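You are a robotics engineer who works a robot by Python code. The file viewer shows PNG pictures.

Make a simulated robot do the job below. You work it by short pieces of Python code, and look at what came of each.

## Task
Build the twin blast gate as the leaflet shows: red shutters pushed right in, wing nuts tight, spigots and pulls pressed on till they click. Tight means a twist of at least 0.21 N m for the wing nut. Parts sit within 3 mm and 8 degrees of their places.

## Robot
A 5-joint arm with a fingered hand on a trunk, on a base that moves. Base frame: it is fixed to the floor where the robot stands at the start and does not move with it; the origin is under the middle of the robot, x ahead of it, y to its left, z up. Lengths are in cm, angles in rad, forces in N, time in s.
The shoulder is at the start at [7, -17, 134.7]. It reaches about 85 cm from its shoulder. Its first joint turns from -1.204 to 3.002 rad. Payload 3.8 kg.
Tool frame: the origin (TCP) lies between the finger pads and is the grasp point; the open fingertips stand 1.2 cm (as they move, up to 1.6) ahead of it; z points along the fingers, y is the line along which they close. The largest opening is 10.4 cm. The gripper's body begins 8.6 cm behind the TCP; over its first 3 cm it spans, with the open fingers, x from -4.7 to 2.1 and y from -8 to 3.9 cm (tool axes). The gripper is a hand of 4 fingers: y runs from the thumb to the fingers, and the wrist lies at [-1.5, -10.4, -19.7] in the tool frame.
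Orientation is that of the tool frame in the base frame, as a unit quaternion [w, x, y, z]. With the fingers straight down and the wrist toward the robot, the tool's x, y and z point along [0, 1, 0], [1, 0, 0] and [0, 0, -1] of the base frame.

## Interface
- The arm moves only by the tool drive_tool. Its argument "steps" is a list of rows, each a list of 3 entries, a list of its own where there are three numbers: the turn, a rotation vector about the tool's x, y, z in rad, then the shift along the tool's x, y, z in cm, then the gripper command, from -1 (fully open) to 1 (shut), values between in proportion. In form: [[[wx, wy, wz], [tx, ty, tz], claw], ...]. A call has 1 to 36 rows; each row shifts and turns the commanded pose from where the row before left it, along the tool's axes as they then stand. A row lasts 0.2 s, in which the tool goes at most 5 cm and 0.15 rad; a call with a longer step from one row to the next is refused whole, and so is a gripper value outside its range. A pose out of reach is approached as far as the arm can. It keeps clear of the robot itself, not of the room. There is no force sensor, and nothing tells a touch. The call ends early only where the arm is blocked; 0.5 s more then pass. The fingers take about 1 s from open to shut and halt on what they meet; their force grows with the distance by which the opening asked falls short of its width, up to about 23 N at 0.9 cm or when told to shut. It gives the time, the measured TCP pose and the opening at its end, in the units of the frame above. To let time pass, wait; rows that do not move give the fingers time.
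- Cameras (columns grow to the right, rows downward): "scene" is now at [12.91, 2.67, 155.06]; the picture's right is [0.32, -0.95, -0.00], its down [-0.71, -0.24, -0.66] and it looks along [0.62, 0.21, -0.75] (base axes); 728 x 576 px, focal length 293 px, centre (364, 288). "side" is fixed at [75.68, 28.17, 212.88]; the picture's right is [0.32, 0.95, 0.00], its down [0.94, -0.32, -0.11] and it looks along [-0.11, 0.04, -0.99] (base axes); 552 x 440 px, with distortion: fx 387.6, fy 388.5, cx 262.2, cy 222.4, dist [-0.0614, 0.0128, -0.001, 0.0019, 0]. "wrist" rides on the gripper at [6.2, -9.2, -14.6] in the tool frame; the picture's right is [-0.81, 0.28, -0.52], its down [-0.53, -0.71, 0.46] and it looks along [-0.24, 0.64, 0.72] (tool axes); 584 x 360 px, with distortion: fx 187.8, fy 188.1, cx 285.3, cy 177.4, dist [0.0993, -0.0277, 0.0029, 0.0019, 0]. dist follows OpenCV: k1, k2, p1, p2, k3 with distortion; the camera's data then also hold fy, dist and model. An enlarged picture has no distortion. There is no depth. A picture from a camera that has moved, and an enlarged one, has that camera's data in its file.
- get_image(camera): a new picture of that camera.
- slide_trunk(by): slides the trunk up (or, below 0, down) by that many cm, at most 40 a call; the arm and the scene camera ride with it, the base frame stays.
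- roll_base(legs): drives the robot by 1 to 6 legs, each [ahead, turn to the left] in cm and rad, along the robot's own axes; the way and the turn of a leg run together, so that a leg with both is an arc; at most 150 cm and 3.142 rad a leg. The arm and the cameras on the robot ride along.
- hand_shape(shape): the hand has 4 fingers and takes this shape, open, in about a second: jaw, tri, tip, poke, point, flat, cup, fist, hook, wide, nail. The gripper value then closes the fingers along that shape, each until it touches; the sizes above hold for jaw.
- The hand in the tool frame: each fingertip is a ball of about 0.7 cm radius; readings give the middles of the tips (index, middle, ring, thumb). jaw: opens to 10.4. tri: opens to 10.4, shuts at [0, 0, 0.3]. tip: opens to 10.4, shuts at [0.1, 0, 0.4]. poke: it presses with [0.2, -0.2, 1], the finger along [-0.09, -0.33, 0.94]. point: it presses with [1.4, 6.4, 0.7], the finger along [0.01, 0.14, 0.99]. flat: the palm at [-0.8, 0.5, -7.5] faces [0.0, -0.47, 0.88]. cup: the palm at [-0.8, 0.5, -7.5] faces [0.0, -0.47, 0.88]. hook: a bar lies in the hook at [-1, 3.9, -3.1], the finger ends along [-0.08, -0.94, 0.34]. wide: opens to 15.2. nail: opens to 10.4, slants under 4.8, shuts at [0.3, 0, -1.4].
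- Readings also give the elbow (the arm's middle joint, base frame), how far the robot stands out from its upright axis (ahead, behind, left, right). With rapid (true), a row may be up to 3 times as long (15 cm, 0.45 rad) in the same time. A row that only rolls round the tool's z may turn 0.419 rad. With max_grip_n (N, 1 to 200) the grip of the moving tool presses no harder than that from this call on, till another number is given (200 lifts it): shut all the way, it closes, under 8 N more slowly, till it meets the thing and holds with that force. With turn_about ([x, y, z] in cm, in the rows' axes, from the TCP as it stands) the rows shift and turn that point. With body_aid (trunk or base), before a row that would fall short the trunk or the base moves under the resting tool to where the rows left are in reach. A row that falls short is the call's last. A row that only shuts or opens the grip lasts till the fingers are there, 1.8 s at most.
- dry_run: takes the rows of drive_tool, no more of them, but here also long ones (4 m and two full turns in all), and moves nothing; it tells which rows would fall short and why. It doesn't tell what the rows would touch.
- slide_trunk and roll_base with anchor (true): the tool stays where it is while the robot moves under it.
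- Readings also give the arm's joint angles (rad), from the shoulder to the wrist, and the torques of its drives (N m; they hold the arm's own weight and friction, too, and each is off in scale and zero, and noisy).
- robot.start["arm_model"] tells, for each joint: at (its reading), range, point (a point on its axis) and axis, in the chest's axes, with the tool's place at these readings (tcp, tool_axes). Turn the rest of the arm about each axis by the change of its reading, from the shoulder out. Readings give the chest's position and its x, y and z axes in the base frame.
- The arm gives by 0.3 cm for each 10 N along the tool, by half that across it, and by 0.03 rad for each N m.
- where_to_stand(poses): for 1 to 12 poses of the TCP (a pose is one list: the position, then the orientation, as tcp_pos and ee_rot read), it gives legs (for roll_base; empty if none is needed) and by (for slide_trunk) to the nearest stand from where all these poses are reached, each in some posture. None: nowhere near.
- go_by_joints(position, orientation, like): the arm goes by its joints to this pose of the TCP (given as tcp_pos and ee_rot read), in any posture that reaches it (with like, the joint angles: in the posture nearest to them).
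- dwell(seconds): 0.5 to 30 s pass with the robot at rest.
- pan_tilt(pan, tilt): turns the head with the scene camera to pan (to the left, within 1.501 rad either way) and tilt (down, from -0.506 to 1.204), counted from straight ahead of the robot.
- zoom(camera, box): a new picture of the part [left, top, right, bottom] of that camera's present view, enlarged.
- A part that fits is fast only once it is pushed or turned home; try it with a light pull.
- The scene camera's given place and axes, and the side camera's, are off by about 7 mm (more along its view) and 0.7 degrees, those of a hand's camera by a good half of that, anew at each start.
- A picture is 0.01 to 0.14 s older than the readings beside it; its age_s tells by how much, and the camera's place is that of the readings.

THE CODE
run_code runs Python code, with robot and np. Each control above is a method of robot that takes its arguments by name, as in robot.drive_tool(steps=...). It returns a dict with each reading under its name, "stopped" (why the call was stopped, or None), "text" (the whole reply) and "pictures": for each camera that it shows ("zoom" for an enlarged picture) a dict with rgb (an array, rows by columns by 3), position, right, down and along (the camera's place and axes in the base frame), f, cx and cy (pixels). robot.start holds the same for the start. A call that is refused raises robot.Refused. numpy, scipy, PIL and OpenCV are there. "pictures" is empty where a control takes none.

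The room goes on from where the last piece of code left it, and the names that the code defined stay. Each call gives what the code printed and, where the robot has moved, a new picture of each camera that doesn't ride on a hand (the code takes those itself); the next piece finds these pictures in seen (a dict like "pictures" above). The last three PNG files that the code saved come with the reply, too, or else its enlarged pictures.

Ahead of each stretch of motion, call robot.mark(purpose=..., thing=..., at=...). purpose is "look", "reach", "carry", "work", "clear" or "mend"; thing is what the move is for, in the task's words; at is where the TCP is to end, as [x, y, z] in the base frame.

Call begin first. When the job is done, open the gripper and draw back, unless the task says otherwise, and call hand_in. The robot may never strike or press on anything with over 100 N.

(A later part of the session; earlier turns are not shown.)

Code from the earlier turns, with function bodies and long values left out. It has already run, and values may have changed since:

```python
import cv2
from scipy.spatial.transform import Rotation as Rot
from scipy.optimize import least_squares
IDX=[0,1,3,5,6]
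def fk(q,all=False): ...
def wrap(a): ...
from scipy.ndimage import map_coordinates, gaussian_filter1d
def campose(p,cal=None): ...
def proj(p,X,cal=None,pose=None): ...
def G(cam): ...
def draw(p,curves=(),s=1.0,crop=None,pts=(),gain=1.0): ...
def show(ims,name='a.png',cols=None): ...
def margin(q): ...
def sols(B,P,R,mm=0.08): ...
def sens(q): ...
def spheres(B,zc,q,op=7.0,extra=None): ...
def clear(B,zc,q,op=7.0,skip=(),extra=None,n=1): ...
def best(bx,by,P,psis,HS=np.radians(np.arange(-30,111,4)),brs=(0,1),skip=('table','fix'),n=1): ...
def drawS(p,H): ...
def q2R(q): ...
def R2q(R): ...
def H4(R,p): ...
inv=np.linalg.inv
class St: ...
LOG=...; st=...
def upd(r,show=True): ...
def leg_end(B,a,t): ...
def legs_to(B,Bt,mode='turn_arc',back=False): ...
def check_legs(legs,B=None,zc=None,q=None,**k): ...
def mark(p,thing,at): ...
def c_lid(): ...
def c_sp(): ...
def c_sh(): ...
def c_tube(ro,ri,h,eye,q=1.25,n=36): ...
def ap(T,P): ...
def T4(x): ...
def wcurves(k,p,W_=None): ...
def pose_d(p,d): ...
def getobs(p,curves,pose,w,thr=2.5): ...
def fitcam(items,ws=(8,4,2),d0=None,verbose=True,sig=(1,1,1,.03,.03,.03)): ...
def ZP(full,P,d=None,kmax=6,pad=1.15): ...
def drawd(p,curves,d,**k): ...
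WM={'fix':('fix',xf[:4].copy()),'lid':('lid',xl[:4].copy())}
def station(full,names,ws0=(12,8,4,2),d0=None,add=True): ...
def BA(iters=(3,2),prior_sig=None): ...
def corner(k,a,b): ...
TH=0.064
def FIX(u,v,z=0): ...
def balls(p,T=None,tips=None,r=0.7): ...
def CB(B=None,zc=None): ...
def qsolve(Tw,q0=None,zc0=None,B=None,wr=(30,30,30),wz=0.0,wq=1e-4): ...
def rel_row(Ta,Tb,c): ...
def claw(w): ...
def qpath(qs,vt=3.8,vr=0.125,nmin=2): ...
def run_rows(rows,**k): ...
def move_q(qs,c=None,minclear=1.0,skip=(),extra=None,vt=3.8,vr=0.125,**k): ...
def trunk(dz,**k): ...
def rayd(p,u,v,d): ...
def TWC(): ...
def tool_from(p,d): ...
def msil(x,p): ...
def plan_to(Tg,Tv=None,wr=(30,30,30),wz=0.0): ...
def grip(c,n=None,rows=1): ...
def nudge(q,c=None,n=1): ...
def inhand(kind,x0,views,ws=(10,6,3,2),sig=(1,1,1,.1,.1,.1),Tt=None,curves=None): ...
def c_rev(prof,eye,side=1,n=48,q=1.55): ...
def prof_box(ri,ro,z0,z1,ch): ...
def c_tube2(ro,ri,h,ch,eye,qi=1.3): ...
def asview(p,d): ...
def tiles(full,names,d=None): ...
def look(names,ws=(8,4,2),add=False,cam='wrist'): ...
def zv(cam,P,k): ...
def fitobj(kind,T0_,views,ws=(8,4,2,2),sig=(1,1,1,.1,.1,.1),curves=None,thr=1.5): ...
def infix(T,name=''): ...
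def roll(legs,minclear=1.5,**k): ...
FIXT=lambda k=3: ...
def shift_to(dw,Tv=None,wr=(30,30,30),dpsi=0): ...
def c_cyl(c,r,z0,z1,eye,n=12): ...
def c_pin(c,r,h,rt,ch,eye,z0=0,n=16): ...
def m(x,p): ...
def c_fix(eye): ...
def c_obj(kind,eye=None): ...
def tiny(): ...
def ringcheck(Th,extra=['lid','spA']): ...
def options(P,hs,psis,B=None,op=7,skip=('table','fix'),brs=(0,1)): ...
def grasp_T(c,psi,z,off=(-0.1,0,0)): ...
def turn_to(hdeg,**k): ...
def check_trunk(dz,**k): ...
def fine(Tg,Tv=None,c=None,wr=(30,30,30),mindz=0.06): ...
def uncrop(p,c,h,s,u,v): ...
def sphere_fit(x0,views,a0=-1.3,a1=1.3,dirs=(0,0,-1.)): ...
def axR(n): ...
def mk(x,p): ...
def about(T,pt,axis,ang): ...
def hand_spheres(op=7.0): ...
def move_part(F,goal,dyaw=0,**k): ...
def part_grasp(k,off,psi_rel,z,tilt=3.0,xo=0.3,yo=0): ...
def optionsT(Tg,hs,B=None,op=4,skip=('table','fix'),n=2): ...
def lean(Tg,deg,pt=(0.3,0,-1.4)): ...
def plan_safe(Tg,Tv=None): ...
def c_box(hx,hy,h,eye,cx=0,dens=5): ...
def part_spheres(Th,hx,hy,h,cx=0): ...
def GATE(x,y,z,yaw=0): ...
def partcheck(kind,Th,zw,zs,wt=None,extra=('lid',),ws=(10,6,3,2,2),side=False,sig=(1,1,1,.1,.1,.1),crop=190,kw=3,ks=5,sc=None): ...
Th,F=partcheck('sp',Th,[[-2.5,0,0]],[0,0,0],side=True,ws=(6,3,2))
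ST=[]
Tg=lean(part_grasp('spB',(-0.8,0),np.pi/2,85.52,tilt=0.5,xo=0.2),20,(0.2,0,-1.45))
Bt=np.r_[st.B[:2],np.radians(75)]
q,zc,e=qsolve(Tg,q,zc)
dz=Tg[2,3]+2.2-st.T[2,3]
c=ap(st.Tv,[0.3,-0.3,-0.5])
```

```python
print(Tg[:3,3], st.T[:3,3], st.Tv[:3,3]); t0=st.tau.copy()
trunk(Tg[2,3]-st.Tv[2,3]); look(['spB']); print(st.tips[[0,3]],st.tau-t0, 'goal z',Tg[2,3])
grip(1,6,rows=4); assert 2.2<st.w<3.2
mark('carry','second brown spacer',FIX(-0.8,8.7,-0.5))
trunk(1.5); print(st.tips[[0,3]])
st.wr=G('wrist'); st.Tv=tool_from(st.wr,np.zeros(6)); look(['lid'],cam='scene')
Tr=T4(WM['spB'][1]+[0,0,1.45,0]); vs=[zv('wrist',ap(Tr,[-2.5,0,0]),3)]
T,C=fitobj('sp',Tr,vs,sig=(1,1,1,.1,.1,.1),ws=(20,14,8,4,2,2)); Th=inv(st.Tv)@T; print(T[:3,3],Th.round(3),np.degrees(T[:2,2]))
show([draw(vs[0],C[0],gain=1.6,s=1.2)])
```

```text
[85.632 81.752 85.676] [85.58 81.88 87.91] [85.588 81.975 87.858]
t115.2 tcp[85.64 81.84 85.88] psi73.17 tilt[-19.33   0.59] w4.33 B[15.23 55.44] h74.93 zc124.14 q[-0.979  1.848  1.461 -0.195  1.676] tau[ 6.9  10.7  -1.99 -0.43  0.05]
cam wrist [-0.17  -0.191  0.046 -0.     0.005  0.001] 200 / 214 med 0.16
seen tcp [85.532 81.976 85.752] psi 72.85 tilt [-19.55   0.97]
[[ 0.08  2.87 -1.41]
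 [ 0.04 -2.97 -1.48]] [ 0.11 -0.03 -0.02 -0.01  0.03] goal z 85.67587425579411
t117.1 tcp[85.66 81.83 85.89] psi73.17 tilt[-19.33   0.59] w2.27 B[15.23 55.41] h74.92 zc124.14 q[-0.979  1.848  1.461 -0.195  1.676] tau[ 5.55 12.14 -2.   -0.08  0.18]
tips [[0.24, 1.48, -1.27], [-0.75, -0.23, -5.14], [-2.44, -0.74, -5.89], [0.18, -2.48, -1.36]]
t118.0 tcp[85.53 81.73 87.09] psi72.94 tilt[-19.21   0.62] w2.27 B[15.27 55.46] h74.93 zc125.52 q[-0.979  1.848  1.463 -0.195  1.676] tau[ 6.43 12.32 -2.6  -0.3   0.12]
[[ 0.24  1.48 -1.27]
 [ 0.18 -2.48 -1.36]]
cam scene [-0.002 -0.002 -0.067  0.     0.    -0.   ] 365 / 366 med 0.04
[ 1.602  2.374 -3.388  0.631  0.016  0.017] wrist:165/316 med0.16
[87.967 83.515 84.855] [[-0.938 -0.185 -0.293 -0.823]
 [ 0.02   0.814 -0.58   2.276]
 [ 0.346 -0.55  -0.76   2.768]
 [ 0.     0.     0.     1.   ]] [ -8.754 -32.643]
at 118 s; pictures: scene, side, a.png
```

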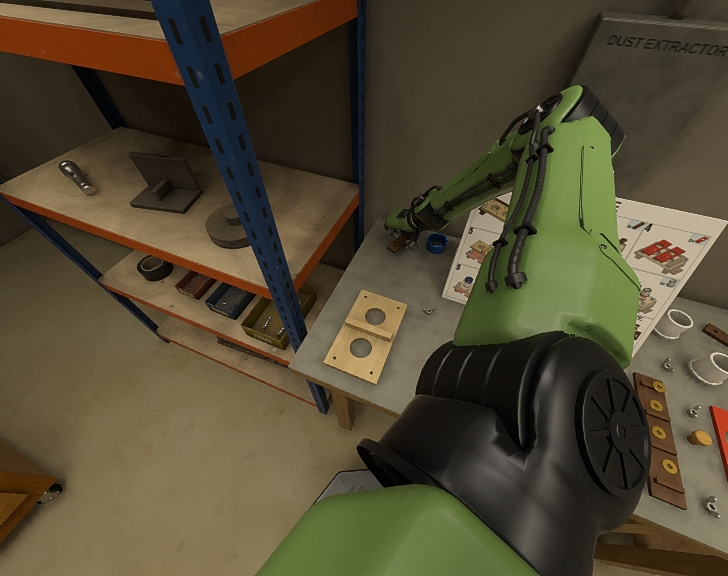

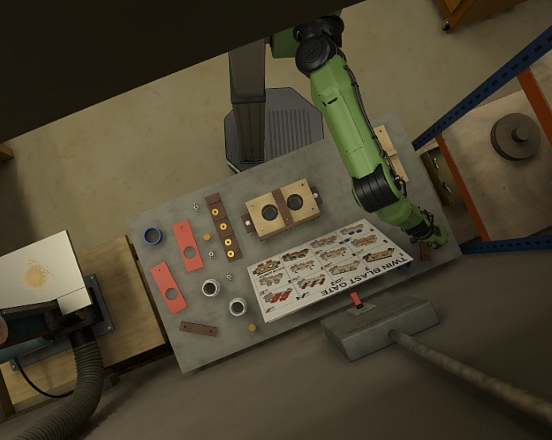

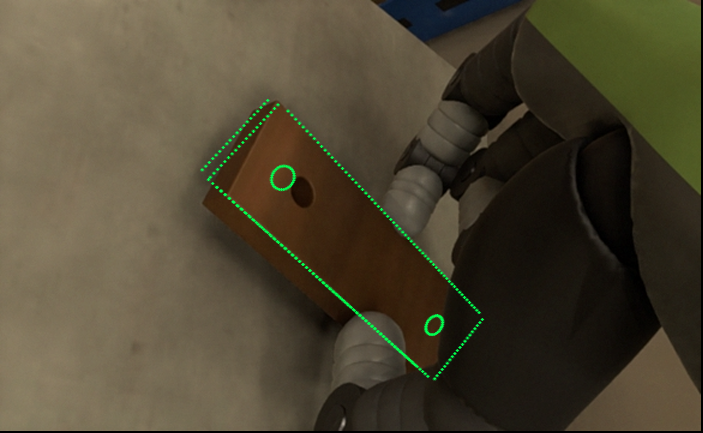

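```python
lib=r'''
def score(kind,T,views,curves=None,w=2.5):
    s=0
    for p in views:
        C=[ap(T,c) for c in (curves or (lambda e:c_obj(kind,e)))(ap(inv(T),campose(p)[0]))]; e,n,ok=getobs(p,C,campose(p),w)
        r=((proj(p,np.concatenate(C))-e)*n).sum(1); s+=(ok*np.exp(-r*r/1.0)).sum()
    return s
def search(kind,Tr,views,rng_=(0.6,0.6,0.3,0,0,0),step=0.12,curves=None,top=4,sig=(.3,.3,.3,.03,.03,.03),ws=(6,3,2),n=400):
    """coarse search on blurred edge strength, then fits from the best guesses"""
    cf=curves or (lambda e:c_obj(kind,e)); Gm=[]; PP=[]
    for p in views:
        im=cv2.GaussianBlur(np.sqrt(p['rgb'].astype(np.float32)*128),(0,0),1.2)
        g=np.sqrt((cv2.Sobel(im,cv2.CV_32F,1,0)**2+cv2.Sobel(im,cv2.CV_32F,0,1)**2).sum(2)); Gm.append(cv2.GaussianBlur(np.minimum(g,25),(0,0),2.0)); PP.append(np.concatenate(cf(ap(inv(Tr),campose(p)[0]))))
    po=[campose(p) for p in views]; rs=np.random.default_rng(0); X=rs.uniform(-1,1,(n*4,6))*np.array(rng_); X[0]=0; sc=[]
    for x in X:
        T=Tr@H4(Rot.from_rotvec(x[3:]).as_matrix(),x[:3]); s=0
        for p,g,P,o in zip(views,Gm,PP,po):
            uv=proj(p,ap(T,P),pose=o)-0.5; s+=map_coordinates(g,[uv[:,1],uv[:,0]],order=1,cval=0).mean()
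        sc.append(s)
    import io,contextlib; out=[]
    for i in np.argsort(sc)[::-1][:top]:
        x=X[i]
        with contextlib.redirect_stdout(io.StringIO()): T,C=fitobj(kind,Tr@H4(Rot.from_rotvec(x[3:]).as_matrix(),x[:3]),views,ws=ws,sig=sig,curves=curves)
        out.append((score(kind,T,views,curves),T))
    out.sort(key=lambda a:-a[0]); print('scores',[round(a[0]) for a in out])
    return fitobj(kind,out[0][1],views,ws=(3,2),sig=sig,curves=curves)
'''
open('lib16.py','w').write(lib); exec(lib)
vs=[zv('wrist',ap(Tr,[-2.5,0,0]),3),zv('scene',Tr[:3,3],6),zv('side',Tr[:3,3],6)]
T,C=search('sp',Tr@T4([0,-0.3,-0.1,0]),vs[:1],(0.5,0.5,0.3,0.03,0.03,0.03)); Th=inv(st.Tv)@T; print(T[:3,3],Th.round(3),np.degrees(T[:2,2]))
show([draw(vs[0],C[0],gain=1.6,s=1.1)]+[draw(v,[ap(T,c) for c in c_sp()],gain=1.6,s=1.3,crop=(T[:3,3],150)) for v in vs[1:]])
```

```text
scores [159, 159, 158, 158]
[-0.    -0.     0.001 -0.    -0.    -0.   ] wrist:175/316 med0.15
[85.756 81.262 88.173] [[-0.945  0.002 -0.327 -0.579]
 [ 0.002  1.     0.001 -0.485]
 [ 0.327  0.    -0.945 -0.878]
 [ 0.     0.     0.     1.   ]] [-0.735 -0.431]
at 118 s; pictures: a.png
```

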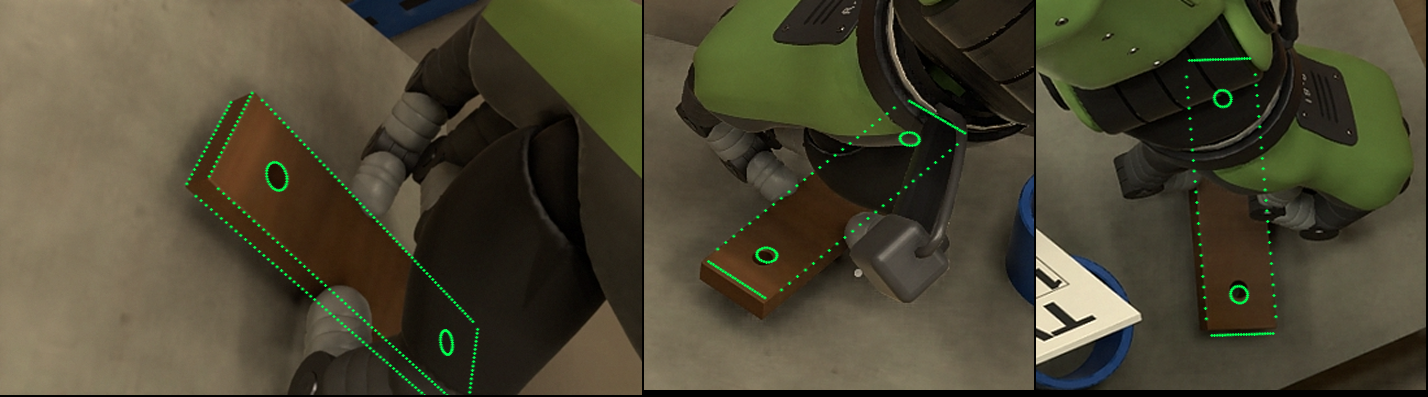

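```python
del WM['spB']
ex=part_spheres(Th,5.9,1.5,0.8)
Tg=GATE(0,8.7,0.8)@inv(Th); optionsT(Tg,range(10,50,5),op=3,n=3)
```

```text
20 1 116.8 [-0.62  2.2   2.42 -0.17  1.06] [0.13 2.24 0.05] [(1.5, 'stud0'), (1.9, 'stud1'), (4.7, 'rail')]
25 1 123.3 [-0.79  1.97  2.36 -0.26  0.86] [0.09 1.47 0.08] [(1.5, 'stud0'), (1.9, 'stud1'), (4.7, 'rail')]
30 1 127.9 [-0.89  1.77  2.3  -0.28  0.7 ] [0.08 1.19 0.07] [(1.5, 'stud0'), (1.9, 'stud1'), (4.7, 'rail')]
40 0 135.5 [-0.98  1.4   2.14 -0.22  0.46] [0.07 0.92 0.01] [(1.5, 'stud0'), (1.9, 'stud1'), (4.7, 'rail')]
45 0 138.9 [-1.    1.24  2.04 -0.17  0.36] [0.06 0.81 0.04] [(1.5, 'stud0'), (1.9, 'stud1'), (4.7, 'rail')]
at 118 s; pictures: none, as the robot has not moved
```

```python
Bt=np.r_[st.B[:2],np.radians(33)]
q,zc,e=qsolve(Tg,[-0.92,1.66,2.25,-0.27,0.62],130,B=Bt); print(q,zc,e)
trunk(zc+5.4-st.zc); assert st.w>2
move_q(q,extra=ex); turn_to(33,op=3,extra=ex)
Th,F=partcheck('sp',Th,[[-2.5,0,0]],[0,0,0],side=True,wt=[('fix',FIX(-2,8),3),('fix',FIX(-3,0),2.4)])
```

```text
[-0.929  1.652  2.255 -0.275  0.619] 130.36899399961843 (np.float64(0.0), array([-0., -0., -0.]))
t119.8 tcp[85.59 81.84 97.28] psi72.96 tilt[-19.2    0.73] w2.27 B[15.42 55.38] h74.93 zc135.73 q[-0.979  1.848  1.463 -0.195  1.677] tau[ 6.17 12.02 -2.28 -0.29  0.08]
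rows 11 clear 4.0 wall
t121.3 tcp[72.88 81.25 93.65] psi95.87 tilt[-17.46  -5.56] w2.27 B[15.4  55.39] h74.93 zc135.73 q[-0.962  1.778  1.766 -0.237  1.281] tau[ 5.5  11.38 -0.91 -0.04  0.09]
time_s: 121.3
tcp_pos: [72.88, 81.25, 93.65]
ee_rot: [0.157, -0.058, 0.985, -0.04]
grip_width: 2.27
shape: nail
fingertips: [[0.24, 1.48, -1.27], [-0.77, -0.18, -5.93], [-2.55, -0.46, -6.47], [0.1, -2.38, -1.42]]
joint angles: [-0.962, 1.778, 0.0, 1.766, 0.0, -0.237, 1.281]
joint torques: [5.5, 11.38, -0.52, -0.91, -0.01, -0.04, 0.09]
elbow: [67.63, 56.06, 137.52]
out of reach, approached as far as the arm can: row 5 (row 5: the arm can't take that pose from this posture; short by 2.5 cm and 0.087 rad)
joints allow a turn about the tool's z of: [0.0, 0.0]
trunk travel left (down, up): [-81.1, 12.9]
robot x, y, heading: [15.4, 55.33, 1.305]
stands out: [45.3, 27.2, 30.9, 56.6]
chest position: [15.4, 55.39, 135.73]
chest axes: [[0.26, 0.9656, -0.0002], [-0.9656, 0.26, 0.0004], [0.0004, 0.0001, 1.0]]
head pan, tilt: [-0.85, 0.901]
base clear -1.3 leaf [15.4   55.39   0.576]
Traceback (most recent call last):
  File "code75", line 5, in <module>
    move_q(q,extra=ex); turn_to(33,op=3,extra=ex)
                        ~~~~~~~^^^^^^^^^^^^^^^^^^
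  File "code42", line 4, in turn_to
    def turn_to(hdeg,**k): return roll([[0.0,wrap(np.radians(hdeg)-st.h)]],**k)
                                  ~~~~^^^^^^^^^^^^^^^^^^^^^^^^^^^^^^^^^^^^^^^^^
Exception: too close
at 121 s; pictures: scene, side
```

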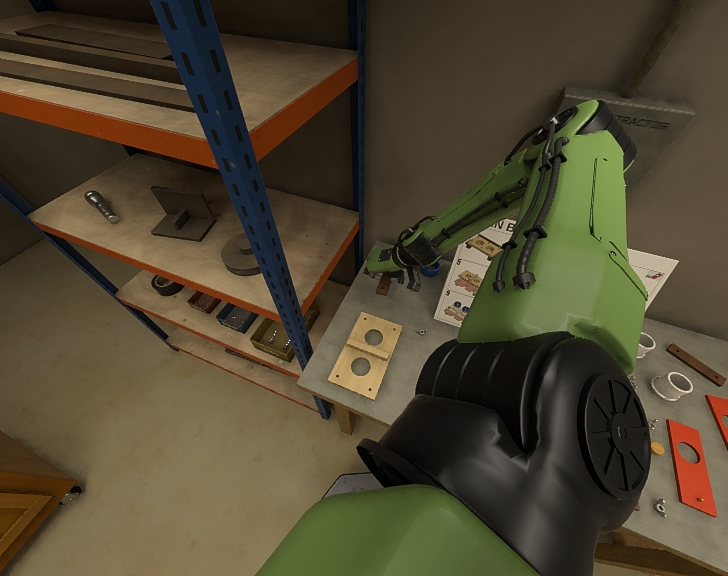

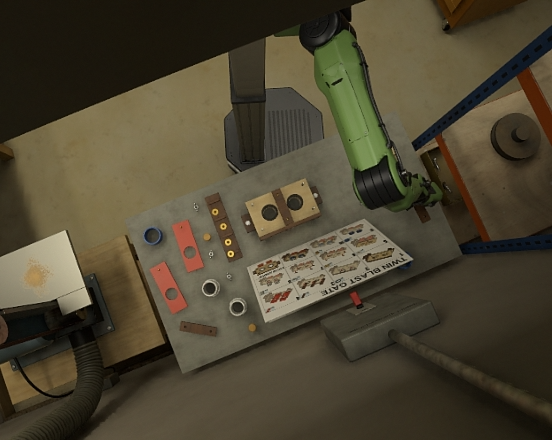

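```python
lib=r'''
def cmd_pose():
    """commanded tool pose in the base frame, from dry runs"""
    tips=st.tips; P=[]; Q=[]
    for sh in ([0,0,0],[150,0,0],[-150,0,0],[0,150,0],[0,-150,0],[0,0,-150]):
        r=robot.dry_run(steps=[[[0,0,0],[float(a) for a in sh],float(st.c)]]); f=np.array(r['fingertips at the last pose, as now bent (base frame)'])
        P+=list(tips+sh); Q+=list(f)
    P=np.array(P);Q=np.array(Q); R=Rot.align_vectors(Q-Q.mean(0),P-P.mean(0))[0].as_matrix(); return H4(R,Q.mean(0)-R@P.mean(0))
def dry(rows):
    for i in range(0,1):
        r=robot.dry_run(steps=rows[:36])
        return r.get('would fall short')
def run_rows(rows,check=True,**k):
    for i in range(0,len(rows),36):
        if check and any(np.abs(r[0]).max()>0 or np.abs(r[1]).max()>0 for r in rows[i:i+36]):
            s=dry(rows[i:i+36])
            if s: raise Exception('would fall short: '+s[:300])
        r=upd(robot.drive_tool(steps=rows[i:i+36],**k))
        st.c=rows[min(i+35,len(rows)-1)][2]
        if r['stopped'] or 'out of reach' in r['text']: print(r['text'][:900]); raise Exception('stopped')
    return r
'''
open('lib17.py','w').write(lib); exec(lib)
Tc=cmd_pose(); D=inv(st.T)@Tc; print(D[:3,3],Rot.from_matrix(D[:3,:3]).as_rotvec())
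D=inv(CB()@fk(st.q))@st.T; print(D[:3,3],Rot.from_matrix(D[:3,:3]).as_rotvec())
for vt,vr in ((3.8,0.125),(2.5,0.08),(1.5,0.05)):
    Q=qpath([st.q,q],vt,vr); rows=[rel_row(fk(a),fk(b),st.c) for a,b in zip(Q[:-1],Q[1:])]; print(len(rows),dry(rows))
for L in LOG[::6]:
    T_=H4(q2R(L['ee_rot']),L['tcp_pos']); C_=H4(Rot.from_matrix(np.array(L['chest axes']).T).as_matrix(),L['chest position']); D=inv(C_@fk(np.array(L['joint angles'])[IDX]))@T_
    print(D[:3,3].round(2),Rot.from_matrix(D[:3,:3]).as_rotvec().round(3),end=' | ')
tiny()
```

```text
[-0.183 -0.096 -0.288] [-0.002 -0.002  0.001]
[ 0.06   0.107 -0.116] [0.    0.001 0.   ]
8 None
11 None
16 row 10 (row 10: the arm can't take that pose from this posture; short by 0.8 cm and 0.017 rad; no clear posture reaches the last pose from here; it does with the tool turned by [0.349, 0.349, 0.175] rad about the base axes; with body_aid the robot looks for a place from which the rows are in reach)
[0.11 0.02 0.05] [ 0.001 -0.001  0.   ] | [0.07 0.11 0.16] [-0.002 -0.     0.   ] | [-0.09 -0.01  0.05] [ 0.001 -0.002 -0.001] | [ 0.01 -0.09  0.03] [ 0.     0.    -0.001] | [-0.08  0.05 -0.03] [-0.    -0.001 -0.001] | [ 0.08 -0.07  0.05] [0.001 0.    0.001] | [ 0.03 -0.05  0.09] [ 0.001  0.001 -0.   ] | [-0.06  0.02 -0.1 ] [-0.001 -0.002 -0.   ] | [ 0.02 -0.1   0.02] [0.001 0.    0.001] | [-0.02  0.05  0.02] [-0.001  0.001 -0.001] | [-0.06 -0.06  0.09] [-0.002  0.002 -0.   ] | [-0.05  0.01 -0.07] [-0.    -0.    -0.003] | [0.07 0.02 0.06] [-0.003 -0.    -0.001] | [-0.17  0.06 -0.09] [-0.001 -0.001 -0.003] |
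at 121 s; pictures: scene, side, t.png
```

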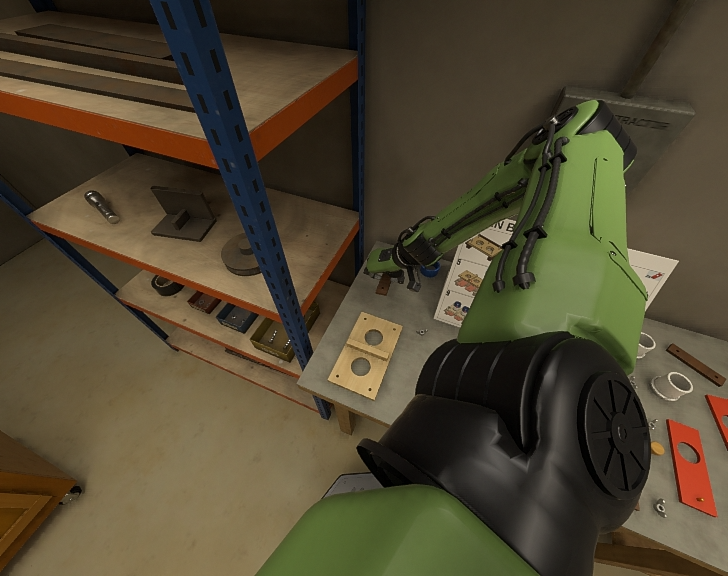

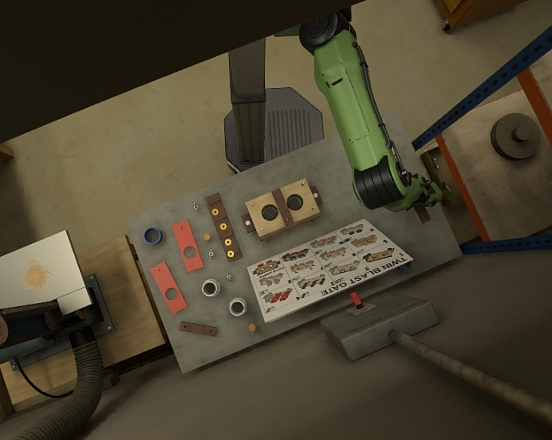

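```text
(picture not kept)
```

```python
lib=r'''
def qfit(Tc,q0):
    f=lambda q:(lambda T:np.r_[T[:3,3]-Tc[:3,3],20*Rot.from_matrix(T[:3,:3]@Tc[:3,:3].T).as_rotvec()])(fk(q))
    s=least_squares(f,q0); return s.x,np.linalg.norm(s.fun)
def path_rows(Q,c,Tc=None):
    Ts=[fk(q) for q in Q]
    if Tc is not None: Ts[0]=Tc
    cs=c if np.ndim(c) else [c]*(len(Q)-1)
    return [rel_row(a,b,cc) for a,b,cc in zip(Ts[:-1],Ts[1:],cs)]
def cmd_chest():
    L=[l for l in LOG[-8:] if abs(np.array(l['chest position'])[:2]-st.B[:2]).max()<0.45 and abs(np.arctan2(l['chest axes'][0][1],l['chest axes'][0][0])-st.h)<0.004]
    b=np.mean([l['chest position'][:2] for l in L],0); return inv(CB(np.r_[b,st.h]))@cmd_pose()
def move_q(qs,c=None,minclear=1.0,skip=(),extra=None,vt=3.8,vr=0.125,go=True,**k):
    Tc=cmd_chest(); qc,off=qfit(Tc,st.q); c=st.c if c is None else c
    for f in (1,0.85,0.7,1.1,0.55):
        Q=qpath([qc]+list(np.atleast_2d(qs)),vt*f,vr*f); rows=path_rows(Q,c,Tc); s=dry(rows)
        if not s: break
        print('dry:',s[:110])
    cl=min(clear(st.B,st.zc,q,max(st.w,2),skip,extra) for q in Q[1:])
    print('rows',len(Q)-1,'off',round(off,2),'qc-q',(qc-st.q).round(3),'clear',round(cl[0],1),cl[1])
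    if cl[0]<minclear: raise Exception('too close')
    if go: return run_rows(rows,**k)
'''
open('lib18.py','w').write(lib); exec(lib)
for vt,vr in ((2.5,0.08),(1.5,0.05)): move_q(q,extra=ex,vt=vt,vr=vr,go=False)
move_q(q,extra=ex); turn_to(33,op=3,extra=ex)
Th,F=partcheck('sp',Th,[[-2.5,0,0]],[0,0,0],side=True,wt=[('fix',FIX(-2,8),3),('fix',FIX(-3,0),2.4)])
```

```text
rows 11 off 0.32 qc-q [ 0.005 -0.    -0.    -0.002 -0.   ] clear 4.9 lid
rows 17 off 0.32 qc-q [ 0.005 -0.    -0.    -0.002 -0.   ] clear 4.8 lid
rows 8 off 0.32 qc-q [ 0.005 -0.    -0.    -0.002 -0.   ] clear 5.0 lid
t123.3 tcp[51.85 80.82 96.36] psi135.70 tilt[-18.54   0.04] w2.27 B[15.38 55.38] h74.93 zc135.72 q[-0.927  1.667  2.25  -0.265  0.632] tau[3.78 9.53 2.16 0.25 0.09]
base clear 1.9 stud1 [15.38  55.38   0.576]
t125.5 tcp[59.38 50.07 96.16] psi93.60 tilt[-18.55  -0.02] w2.27 B[15.24 55.34] h33.38 zc135.83 q[-0.927  1.662  2.251 -0.274  0.635] tau[4.13 9.57 2.46 0.2  0.16]
cam wrist [-0.092 -0.191 -0.027 -0.    -0.001 -0.001] 675 / 712 med 0.21
seen tcp [59.279 50.164 96.241] psi 93.66 tilt [-18.58   0.04]
cam scene [ 0.019  0.012 -0.037 -0.001 -0.001 -0.001] 645 / 720 med 0.1
[ 0.095  0.068 -0.029 -0.026 -0.015  0.033] wrist:185/316 med0.20 scene:91/252 med0.31 side:120/296 med0.70
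 in gate frame [0.25  9.038 6.327] yaw 1.98 tilt [-0.7  1.5]
in tool [-0.659 -0.417 -0.82 ] moved 0.12 [-1.51 -0.85  1.91]
at 125 s; pictures: scene, side, a.png
```

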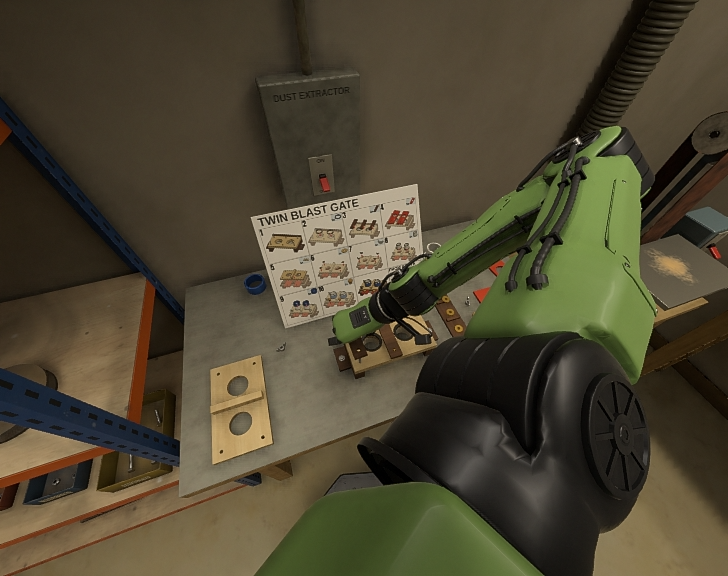

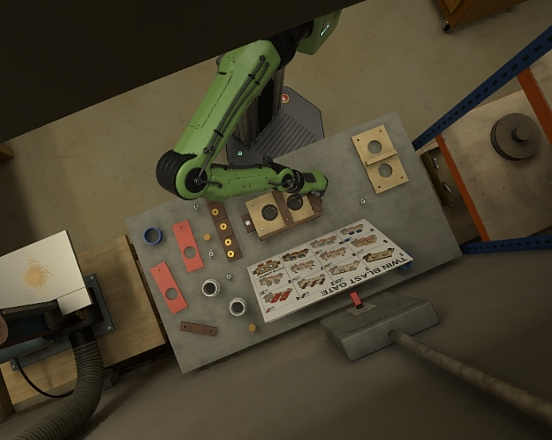

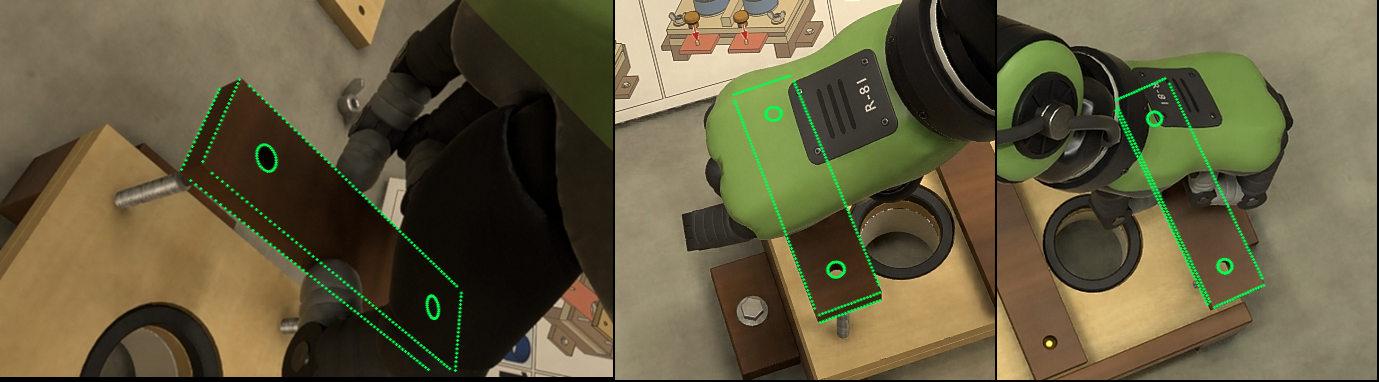

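```python
def align_part(F,goal,level=(1,1),**k):
    """bring the held part from gate-frame pose F to goal (x,y,z), square; level: share of roll, pitch to take out"""
    rv=Rot.from_matrix(F[:3,:3]).as_rotvec(); Fg=H4(Rot.from_rotvec([rv[0]*(1-level[0]),rv[1]*(1-level[1]),0]).as_matrix(),goal)
    G_=T4(WM['fix'][1]); fine(G_@Fg@inv(F)@inv(G_)@st.Tv,**k)
Th,F=partcheck('sp',Th,[[-2.5,0,0]],[0,0,0],side=True,wt=[('fix',FIX(-2,8),3),('fix',FIX(-3,0),2.4)],ws=(4,3,2,2))
q_,dz_=plan_to(T4(WM['fix'][1])@H4(np.eye(3),[0,8.7,4.5])@inv(F)@inv(T4(WM['fix'][1]))@st.Tv,st.Tv)
```

```text
cam wrist [-0.088 -0.193 -0.031 -0.    -0.001 -0.001] 677 / 708 med 0.21
seen tcp [59.278 50.162 96.245] psi 93.65 tilt [-18.58   0.04]
cam scene [ 0.021  0.011 -0.036 -0.001 -0.001 -0.001] 642 / 714 med 0.1
[-0.003  0.011 -0.01   0.001  0.003  0.003] wrist:181/316 med0.21 scene:90/252 med0.31 side:125/296 med0.56
 in gate frame [0.245 9.046 6.32 ] yaw 2.12 tilt [-0.54  1.45]
in tool [-0.652 -0.407 -0.811] moved 0.015 [0.07 0.15 0.15]
dq [ 0.001 -0.055 -0.01   0.009 -0.01 ] trunk -1.32 err (np.float64(0.0), array([-0.,  0.,  0.]))
at 125 s; pictures: a.png
```

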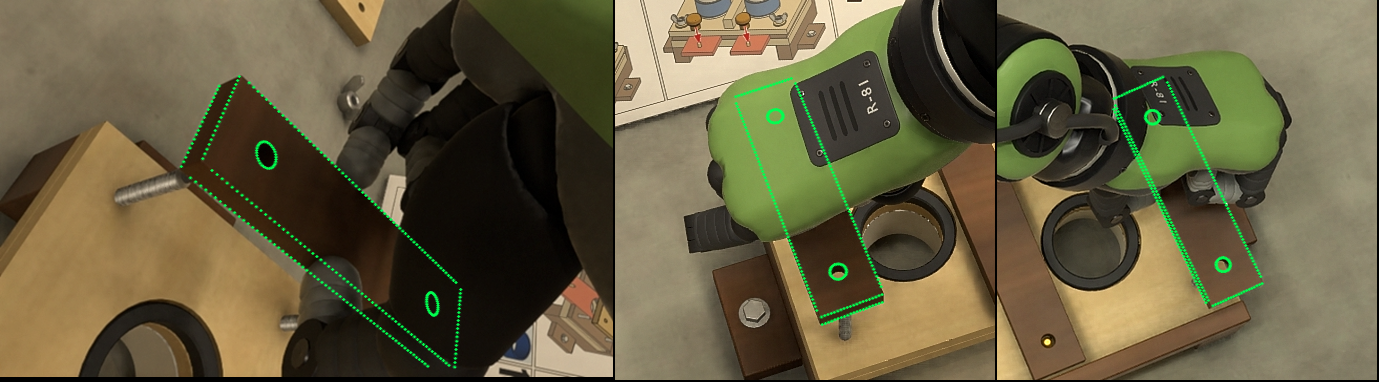

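```python
align_part(F,[0,8.7,4.42])
WT=[('fix',FIX(-2,8),3),('fix',FIX(-3,0),2.4)]
Th,F=partcheck('sp',Th,[[-2.5,0,0]],[0,0,0],side=True,wt=WT,ws=(4,3,2,2),crop=150)
def holes(F,pts,goals,h):
    for p,g in zip(pts,goals): print('hole error',(ap(F,[p[0],p[1],-h])-[g[0],g[1],0]).round(3),end='  ')
    print()
holes(F,[(-4.2,0),(4.2,0)],[(-4.2,8.7),(4.2,8.7)],0.8)
```

```text
dq [ 0.001 -0.055 -0.01   0.009 -0.01 ] trunk -1.4 err (np.float64(0.0), array([-0.,  0.,  0.]))
t126.2 tcp[59.27 49.93 95.81] psi91.59 tilt[-17.9    1.25] w2.27 B[15.27 55.54] h33.37 zc135.79 q[-0.927  1.614  2.241 -0.265  0.63 ] tau[3.47 9.69 2.33 0.28 0.06]
t127.1 tcp[59.1  49.77 94.36] psi91.63 tilt[-18.01   1.48] w2.27 B[15.24 55.39] h33.39 zc134.43 q[-0.927  1.609  2.243 -0.265  0.627] tau[3.25 8.43 2.39 0.27 0.05]
cam wrist [-0.066 -0.153 -0.055 -0.002 -0.001 -0.   ] 602 / 646 med 0.23
seen tcp [59.097 49.887 94.426] psi 91.57 tilt [-18.03   1.34]
cam scene [-0.015 -0.001  0.01  -0.001 -0.     0.   ] 587 / 655 med 0.1
[-0.    -0.013  0.017 -0.001 -0.004 -0.002] wrist:184/316 med0.25 scene:94/252 med0.26 side:114/296 med0.69
 in gate frame [0.04  8.736 4.506] yaw -0.09 tilt [-0.2   0.22]
in tool [-0.658 -0.419 -0.828] moved 0.022 [-0.08 -0.23 -0.14]
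hole error [0.043 0.04  3.692]  hole error [0.043 0.026 3.721]
at 127 s; pictures: scene, side, a.png
```

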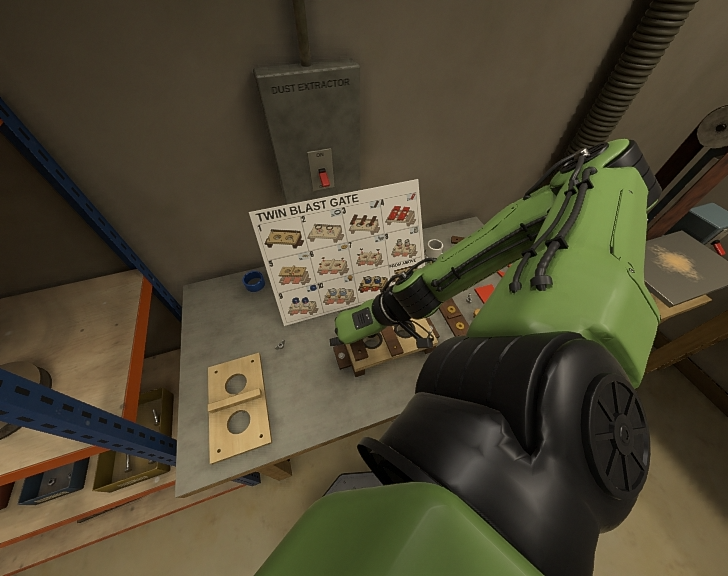

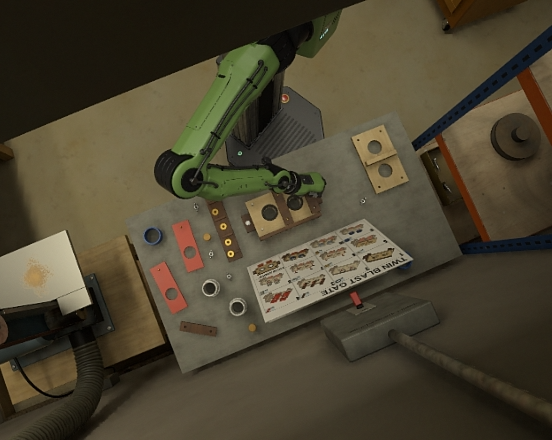

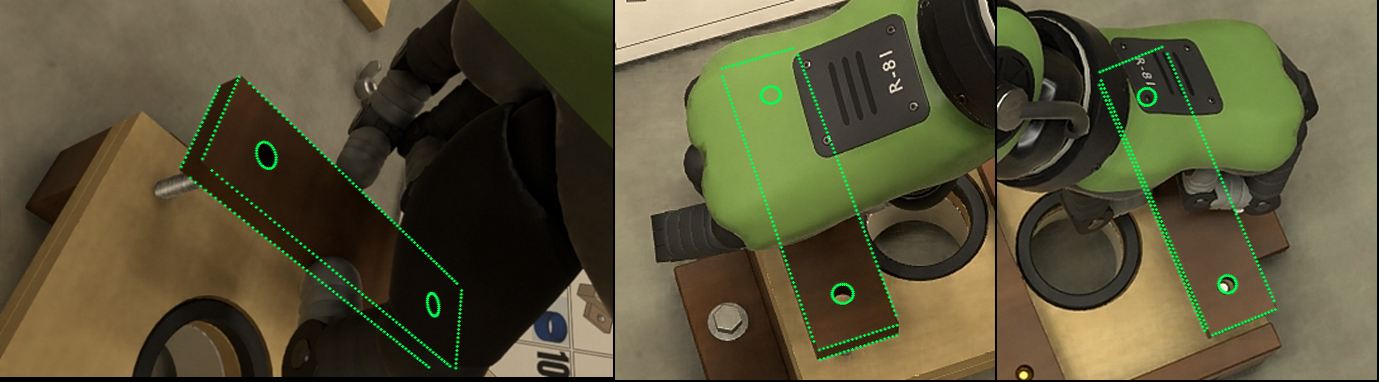

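```python
trunk(-1.2)
Th,F=partcheck('sp',Th,[[-2.5,0,0]],[0,0,0],side=True,wt=WT,ws=(8,4,2,2),crop=150)
holes(F,[(-4.2,0),(4.2,0)],[(-4.2,8.7),(4.2,8.7)],0.8)
```

```text
t128.0 tcp[59.15 49.87 93.13] psi91.61 tilt[-18.01   1.37] w2.27 B[15.26 55.5 ] h33.38 zc133.18 q[-0.927  1.611  2.243 -0.267  0.628] tau[3.94 9.32 2.36 0.29 0.07]
cam wrist [-0.079 -0.037  0.126 -0.001 -0.001 -0.001] 542 / 561 med 0.23
seen tcp [59.116 49.857 93.159] psi 91.53 tilt [-18.     1.34]
cam scene [ 0.01  -0.005  0.009 -0.001 -0.     0.   ] 598 / 645 med 0.1
[ 0.011 -0.001 -0.002 -0.    -0.004 -0.001] wrist:173/316 med0.27 scene:93/252 med0.23 side:129/296 med0.73
 in gate frame [0.068 8.704 3.237] yaw -0.17 tilt [-0.4   0.23]
in tool [-0.668 -0.42  -0.823] moved 0.011 [-0.01 -0.24 -0.03]
hole error [0.074 0.013 2.408]  hole error [ 0.074 -0.012  2.467]
at 128 s; pictures: scene, side, a.png
```

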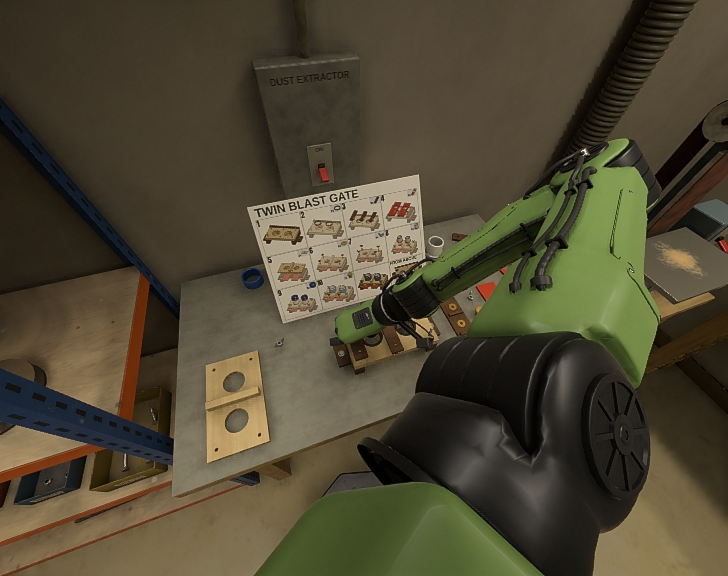

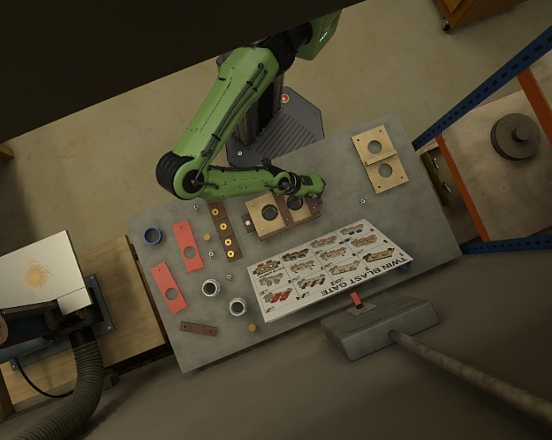

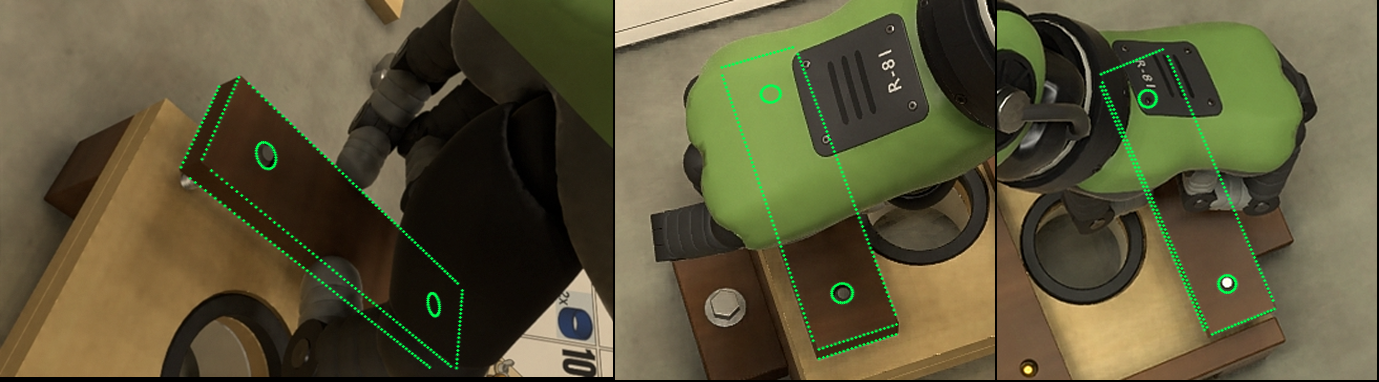

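```python
trunk(0.92-F[2,3])
Th,F=partcheck('sp',Th,[[-2.5,0,0]],[0,0,0],side=True,wt=WT,ws=(8,4,2,2),crop=150)
if F[2,3]<1.1 and abs(F[0,2])<0.04:
    mark('clear','second brown spacer',st.T[:3,3]+[0,0,7]); grip(claw(4.0))
WM['spL']=('sp',np.r_[FIX(0,8.7,0.8),WM['fix'][1][3]])
```

```text
t128.8 tcp[59.15 49.81 90.74] psi91.61 tilt[-18.01   1.37] w2.32 B[15.26 55.36] h33.38 zc130.74 q[-0.925  1.613  2.243 -0.267  0.63 ] tau[4.26 9.42 2.45 0.32 0.18]
cam wrist [-0.065 -0.089 -0.075 -0.     0.001  0.   ] 507 / 541 med 0.24
seen tcp [59.128 49.844 90.773] psi 91.49 tilt [-18.     1.39]
cam scene [-0.012 -0.04  -0.042 -0.001 -0.001  0.   ] 586 / 645 med 0.1
[-0.007  0.023  0.    -0.009  0.013  0.004] wrist:177/316 med0.38 scene:94/252 med0.24 side:111/296 med0.66
 in gate frame [0.072 8.712 0.852] yaw 0.01 tilt [0.33 0.69]
in tool [-0.661 -0.397 -0.825] moved 0.024 [-0.51  0.74  0.23]
t130.3 tcp[59.16 49.79 90.74] psi91.73 tilt[-18.01   1.35] w4.39 B[15.26 55.4 ] h33.38 zc130.79 q[-0.927  1.613  2.241 -0.265  0.628] tau[3.64 8.71 2.26 0.27 0.06]
tips [[0.1, 3.04, -1.43], [-0.81, -0.34, -4.73], [-2.47, -0.73, -5.57], [0.03, -2.96, -1.55]]
at 130 s; pictures: scene, side, a.png
```

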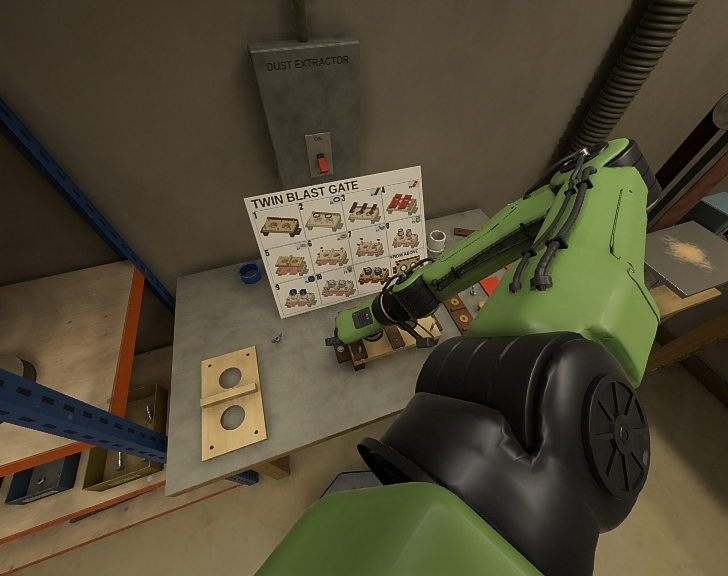

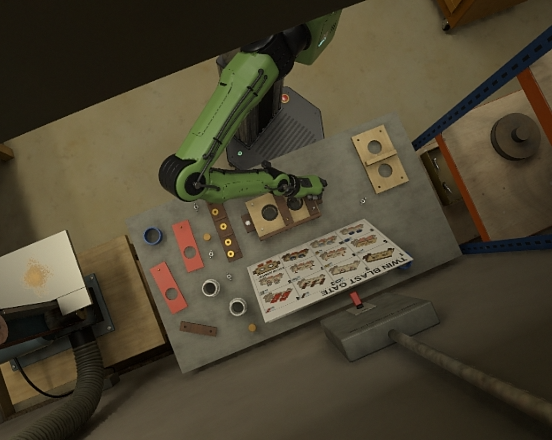

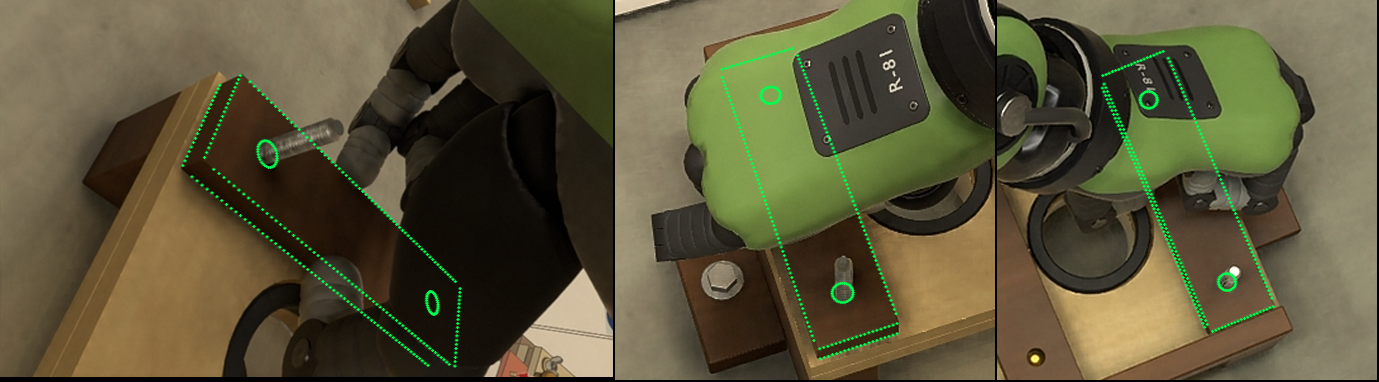

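```python
def bestT(bx,by,Tg,HS=np.radians(np.arange(-40,111,3)),brs=(0,1),zr=(112,141)):
    o=[]
    for h in HS:
        for zc,q,br in sols((bx,by,h),Tg[:3,3],Tg[:3,:3]):
            if br in brs and zr[0]<zc<zr[1]:
                s=sens(q); o.append((min(margin(q),0.22)-0.6*s[0]-0.02*s[1],np.degrees(h),zc,q))
    o.sort(key=lambda a:-a[0]); return o[0] if o else None
def scan(tasks,bxs,bys):
    for bx in bxs:
        for by in bys:
            s=''
            for k,Tg in tasks.items():
                o=bestT(bx,by,Tg); s+=f' {k}:'+('-' if o is None else f'{o[0]:.2f}/h{o[1]:.0f}/z{o[2]:.0f}/j2 {o[3][1]:.1f}')
            print(bx,by,s)
tasks={'spC':part_grasp('spC',(1.2,0),-np.pi/2,85.45,0.5,0.2),'R':grasp_T(FIX(-1.2,-8.7),TH+np.pi/2,90.4),
'sh1':part_grasp('sh1',(-1,-1),np.pi/2,85.45,0.5,0.2),'sh2':part_grasp('sh2',(-1,-1),np.pi/2,85.45,0.5,0.2),
'SL':grasp_T(FIX(-1.2,3),TH+np.pi/2,91.2),'SR':grasp_T(FIX(-1.2,-5.5),TH+np.pi/2,91.2)}
scan(tasks,(14,18,22),(20,26,32,38))
```

```text
14 20  spC:0.12/h35/z139/j2 0.6 R:0.16/h53/z128/j2 1.9 sh1:0.16/h23/z120/j2 2.1 sh2:0.13/h26/z114/j2 2.1 SL:0.16/h71/z132/j2 1.7 SR:0.16/h59/z131/j2 1.8
14 26  spC:0.10/h26/z137/j2 0.5 R:0.16/h44/z127/j2 2.0 sh1:0.16/h17/z119/j2 2.1 sh2:0.06/h26/z114/j2 2.0 SL:0.16/h62/z131/j2 1.8 SR:0.16/h50/z129/j2 1.9
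14 32  spC:0.08/h17/z134/j2 0.5 R:0.16/h38/z128/j2 2.0 sh1:0.16/h14/z119/j2 2.1 sh2:-0.04/h29/z113/j2 1.9 SL:0.16/h53/z129/j2 1.9 SR:0.16/h41/z128/j2 2.0
14 38  spC:0.04/h8/z128/j2 0.4 R:0.16/h29/z127/j2 2.1 sh1:0.14/h8/z115/j2 2.2 sh2:- SL:0.16/h44/z128/j2 2.0 SR:0.16/h32/z127/j2 2.1
18 20  spC:0.13/h32/z138/j2 0.6 R:0.15/h53/z128/j2 1.9 sh1:0.16/h20/z121/j2 2.1 sh2:0.14/h20/z114/j2 2.2 SL:0.15/h71/z131/j2 1.8 SR:0.15/h59/z130/j2 1.8
18 26  spC:0.11/h26/z140/j2 0.5 R:0.15/h44/z127/j2 1.9 sh1:0.16/h14/z120/j2 2.2 sh2:0.09/h20/z116/j2 2.1 SL:0.15/h62/z129/j2 1.8 SR:0.15/h50/z129/j2 1.9
18 32  spC:0.08/h17/z139/j2 0.4 R:0.15/h35/z126/j2 2.0 sh1:0.15/h8/z117/j2 2.2 sh2:0.02/h20/z115/j2 2.1 SL:0.14/h53/z129/j2 1.9 SR:0.15/h41/z128/j2 1.9
18 38  spC:0.04/h8/z137/j2 0.4 R:0.15/h26/z125/j2 2.1 sh1:0.15/h5/z117/j2 2.2 sh2:- SL:0.14/h44/z128/j2 1.9 SR:0.15/h32/z128/j2 2.0
22 20  spC:0.13/h32/z138/j2 0.6 R:0.09/h59/z131/j2 1.6 sh1:0.15/h17/z120/j2 2.1 sh2:0.15/h17/z117/j2 2.2 SL:0.12/h86/z140/j2 1.2 SR:0.06/h71/z137/j2 1.3
22 26  spC:0.12/h23/z138/j2 0.5 R:0.07/h50/z131/j2 1.7 sh1:0.16/h11/z120/j2 2.2 sh2:0.12/h14/z116/j2 2.2 SL:0.08/h80/z141/j2 1.1 SR:0.07/h56/z132/j2 1.6
22 32  spC:0.09/h14/z138/j2 0.4 R:0.09/h38/z129/j2 1.9 sh1:0.15/h5/z119/j2 2.2 sh2:0.09/h11/z113/j2 2.2 SL:0.04/h65/z135/j2 1.4 SR:0.08/h44/z130/j2 1.8
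22 38  spC:0.04/h5/z138/j2 0.3 R:0.12/h26/z127/j2 2.0 sh1:0.14/h-1/z115/j2 2.3 sh2:- SL:0.03/h47/z129/j2 1.8 SR:0.09/h32/z128/j2 2.0
at 130 s; pictures: none, as the robot has not moved
```

```python
Tg=tasks['spC']; mark('reach','third brown spacer',Tg[:3,3])
optionsT(Tg,range(24,44,3),B=np.array([18,20,0]),n=3)
legs=legs_to(st.B,(18,20,np.radians(32)),'tst',back=True); print(legs)
print(check_legs(legs,zc=st.zc+12,op=4))
```

```text
24 0 124.0 [ 0.45  0.5   1.44 -1.44  0.79] [0.13 3.49 1.63] [(3.1, 'col1'), (4.1, 'spig1'), (4.7, 'legR')]
27 0 130.6 [ 0.36  0.52  1.31 -1.26  0.87] [0.11 2.29 1.1 ] [(4.1, 'spig1'), (4.7, 'legR'), (6.2, 'wall')]
30 0 135.3 [ 0.3   0.54  1.19 -1.11  0.94] [0.1  1.77 0.86] [(4.1, 'spig1'), (4.7, 'legR'), (6.2, 'wall')]
33 0 139.0 [ 0.27  0.56  1.06 -0.99  1.  ] [0.11 1.44 0.71] [(4.1, 'spig1'), (4.7, 'legR'), (6.2, 'wall')]
36 0 142.1 [ 0.25  0.58  0.94 -0.88  1.06] [0.12 1.2  0.6 ] [(4.1, 'spig1'), (4.7, 'legR'), (6.2, 'wall')]
[[0.0, 1.0654216037850919], [-35.50588120297819, 0.0], [0.0, -1.0895380809618036]]
((3.6793162293325086, 'shelf'), array([18.   , 20.   ,  0.559]))
at 130 s; pictures: none, as the robot has not moved
```

```python
def legs3(B,Bt,a1,a3,x0):
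    def f(x):
        E=leg_end(leg_end(leg_end(B,a1,x[0]),x[1],0),a3,x[2]); return [E[0]-Bt[0],E[1]-Bt[1],30*wrap(E[2]-Bt[2])]
    x=least_squares(f,x0).x; return [[a1,x[0]],[x[1],0.0],[a3,x[2]]]
trunk(11)
legs=legs3(st.B,(18,20,np.radians(32)),-6,-3,[1.1,-28,-1.1]); print(legs)
roll(legs,op=4,minclear=2.5)
optionsT(Tg,[np.degrees(st.h)],n=3)
```

```text
t132.1 tcp[ 59.25  49.75 101.77] psi91.63 tilt[-18.01   1.48] w4.37 B[15.33 55.36] h33.38 zc141.95 q[-0.927  1.607  2.243 -0.265  0.623] tau[3.44 9.27 2.65 0.13 0.09]
[[-6, np.float64(1.1994497206022645)], [np.float64(-28.166807123193685), 0.0], [-3, np.float64(-1.2235661977789491)]]
base clear 4.4 legR [18.    20.     0.559]
t140.2 tcp[ 60.99  11.46 101.76] psi88.39 tilt[-18.07   1.54] w4.37 B[17.31 19.67] h30.16 zc141.81 q[-0.927  1.606  2.239 -0.262  0.623] tau[3.28 9.43 2.29 0.23 0.08]
30.159926943790715 0 134.7 [ 0.33  0.54  1.17 -1.12  0.93] [0.1  1.82 0.89] [(4.1, 'spig1'), (5.1, 'legR'), (6.2, 'wall')]
at 140 s; pictures: scene, side
```

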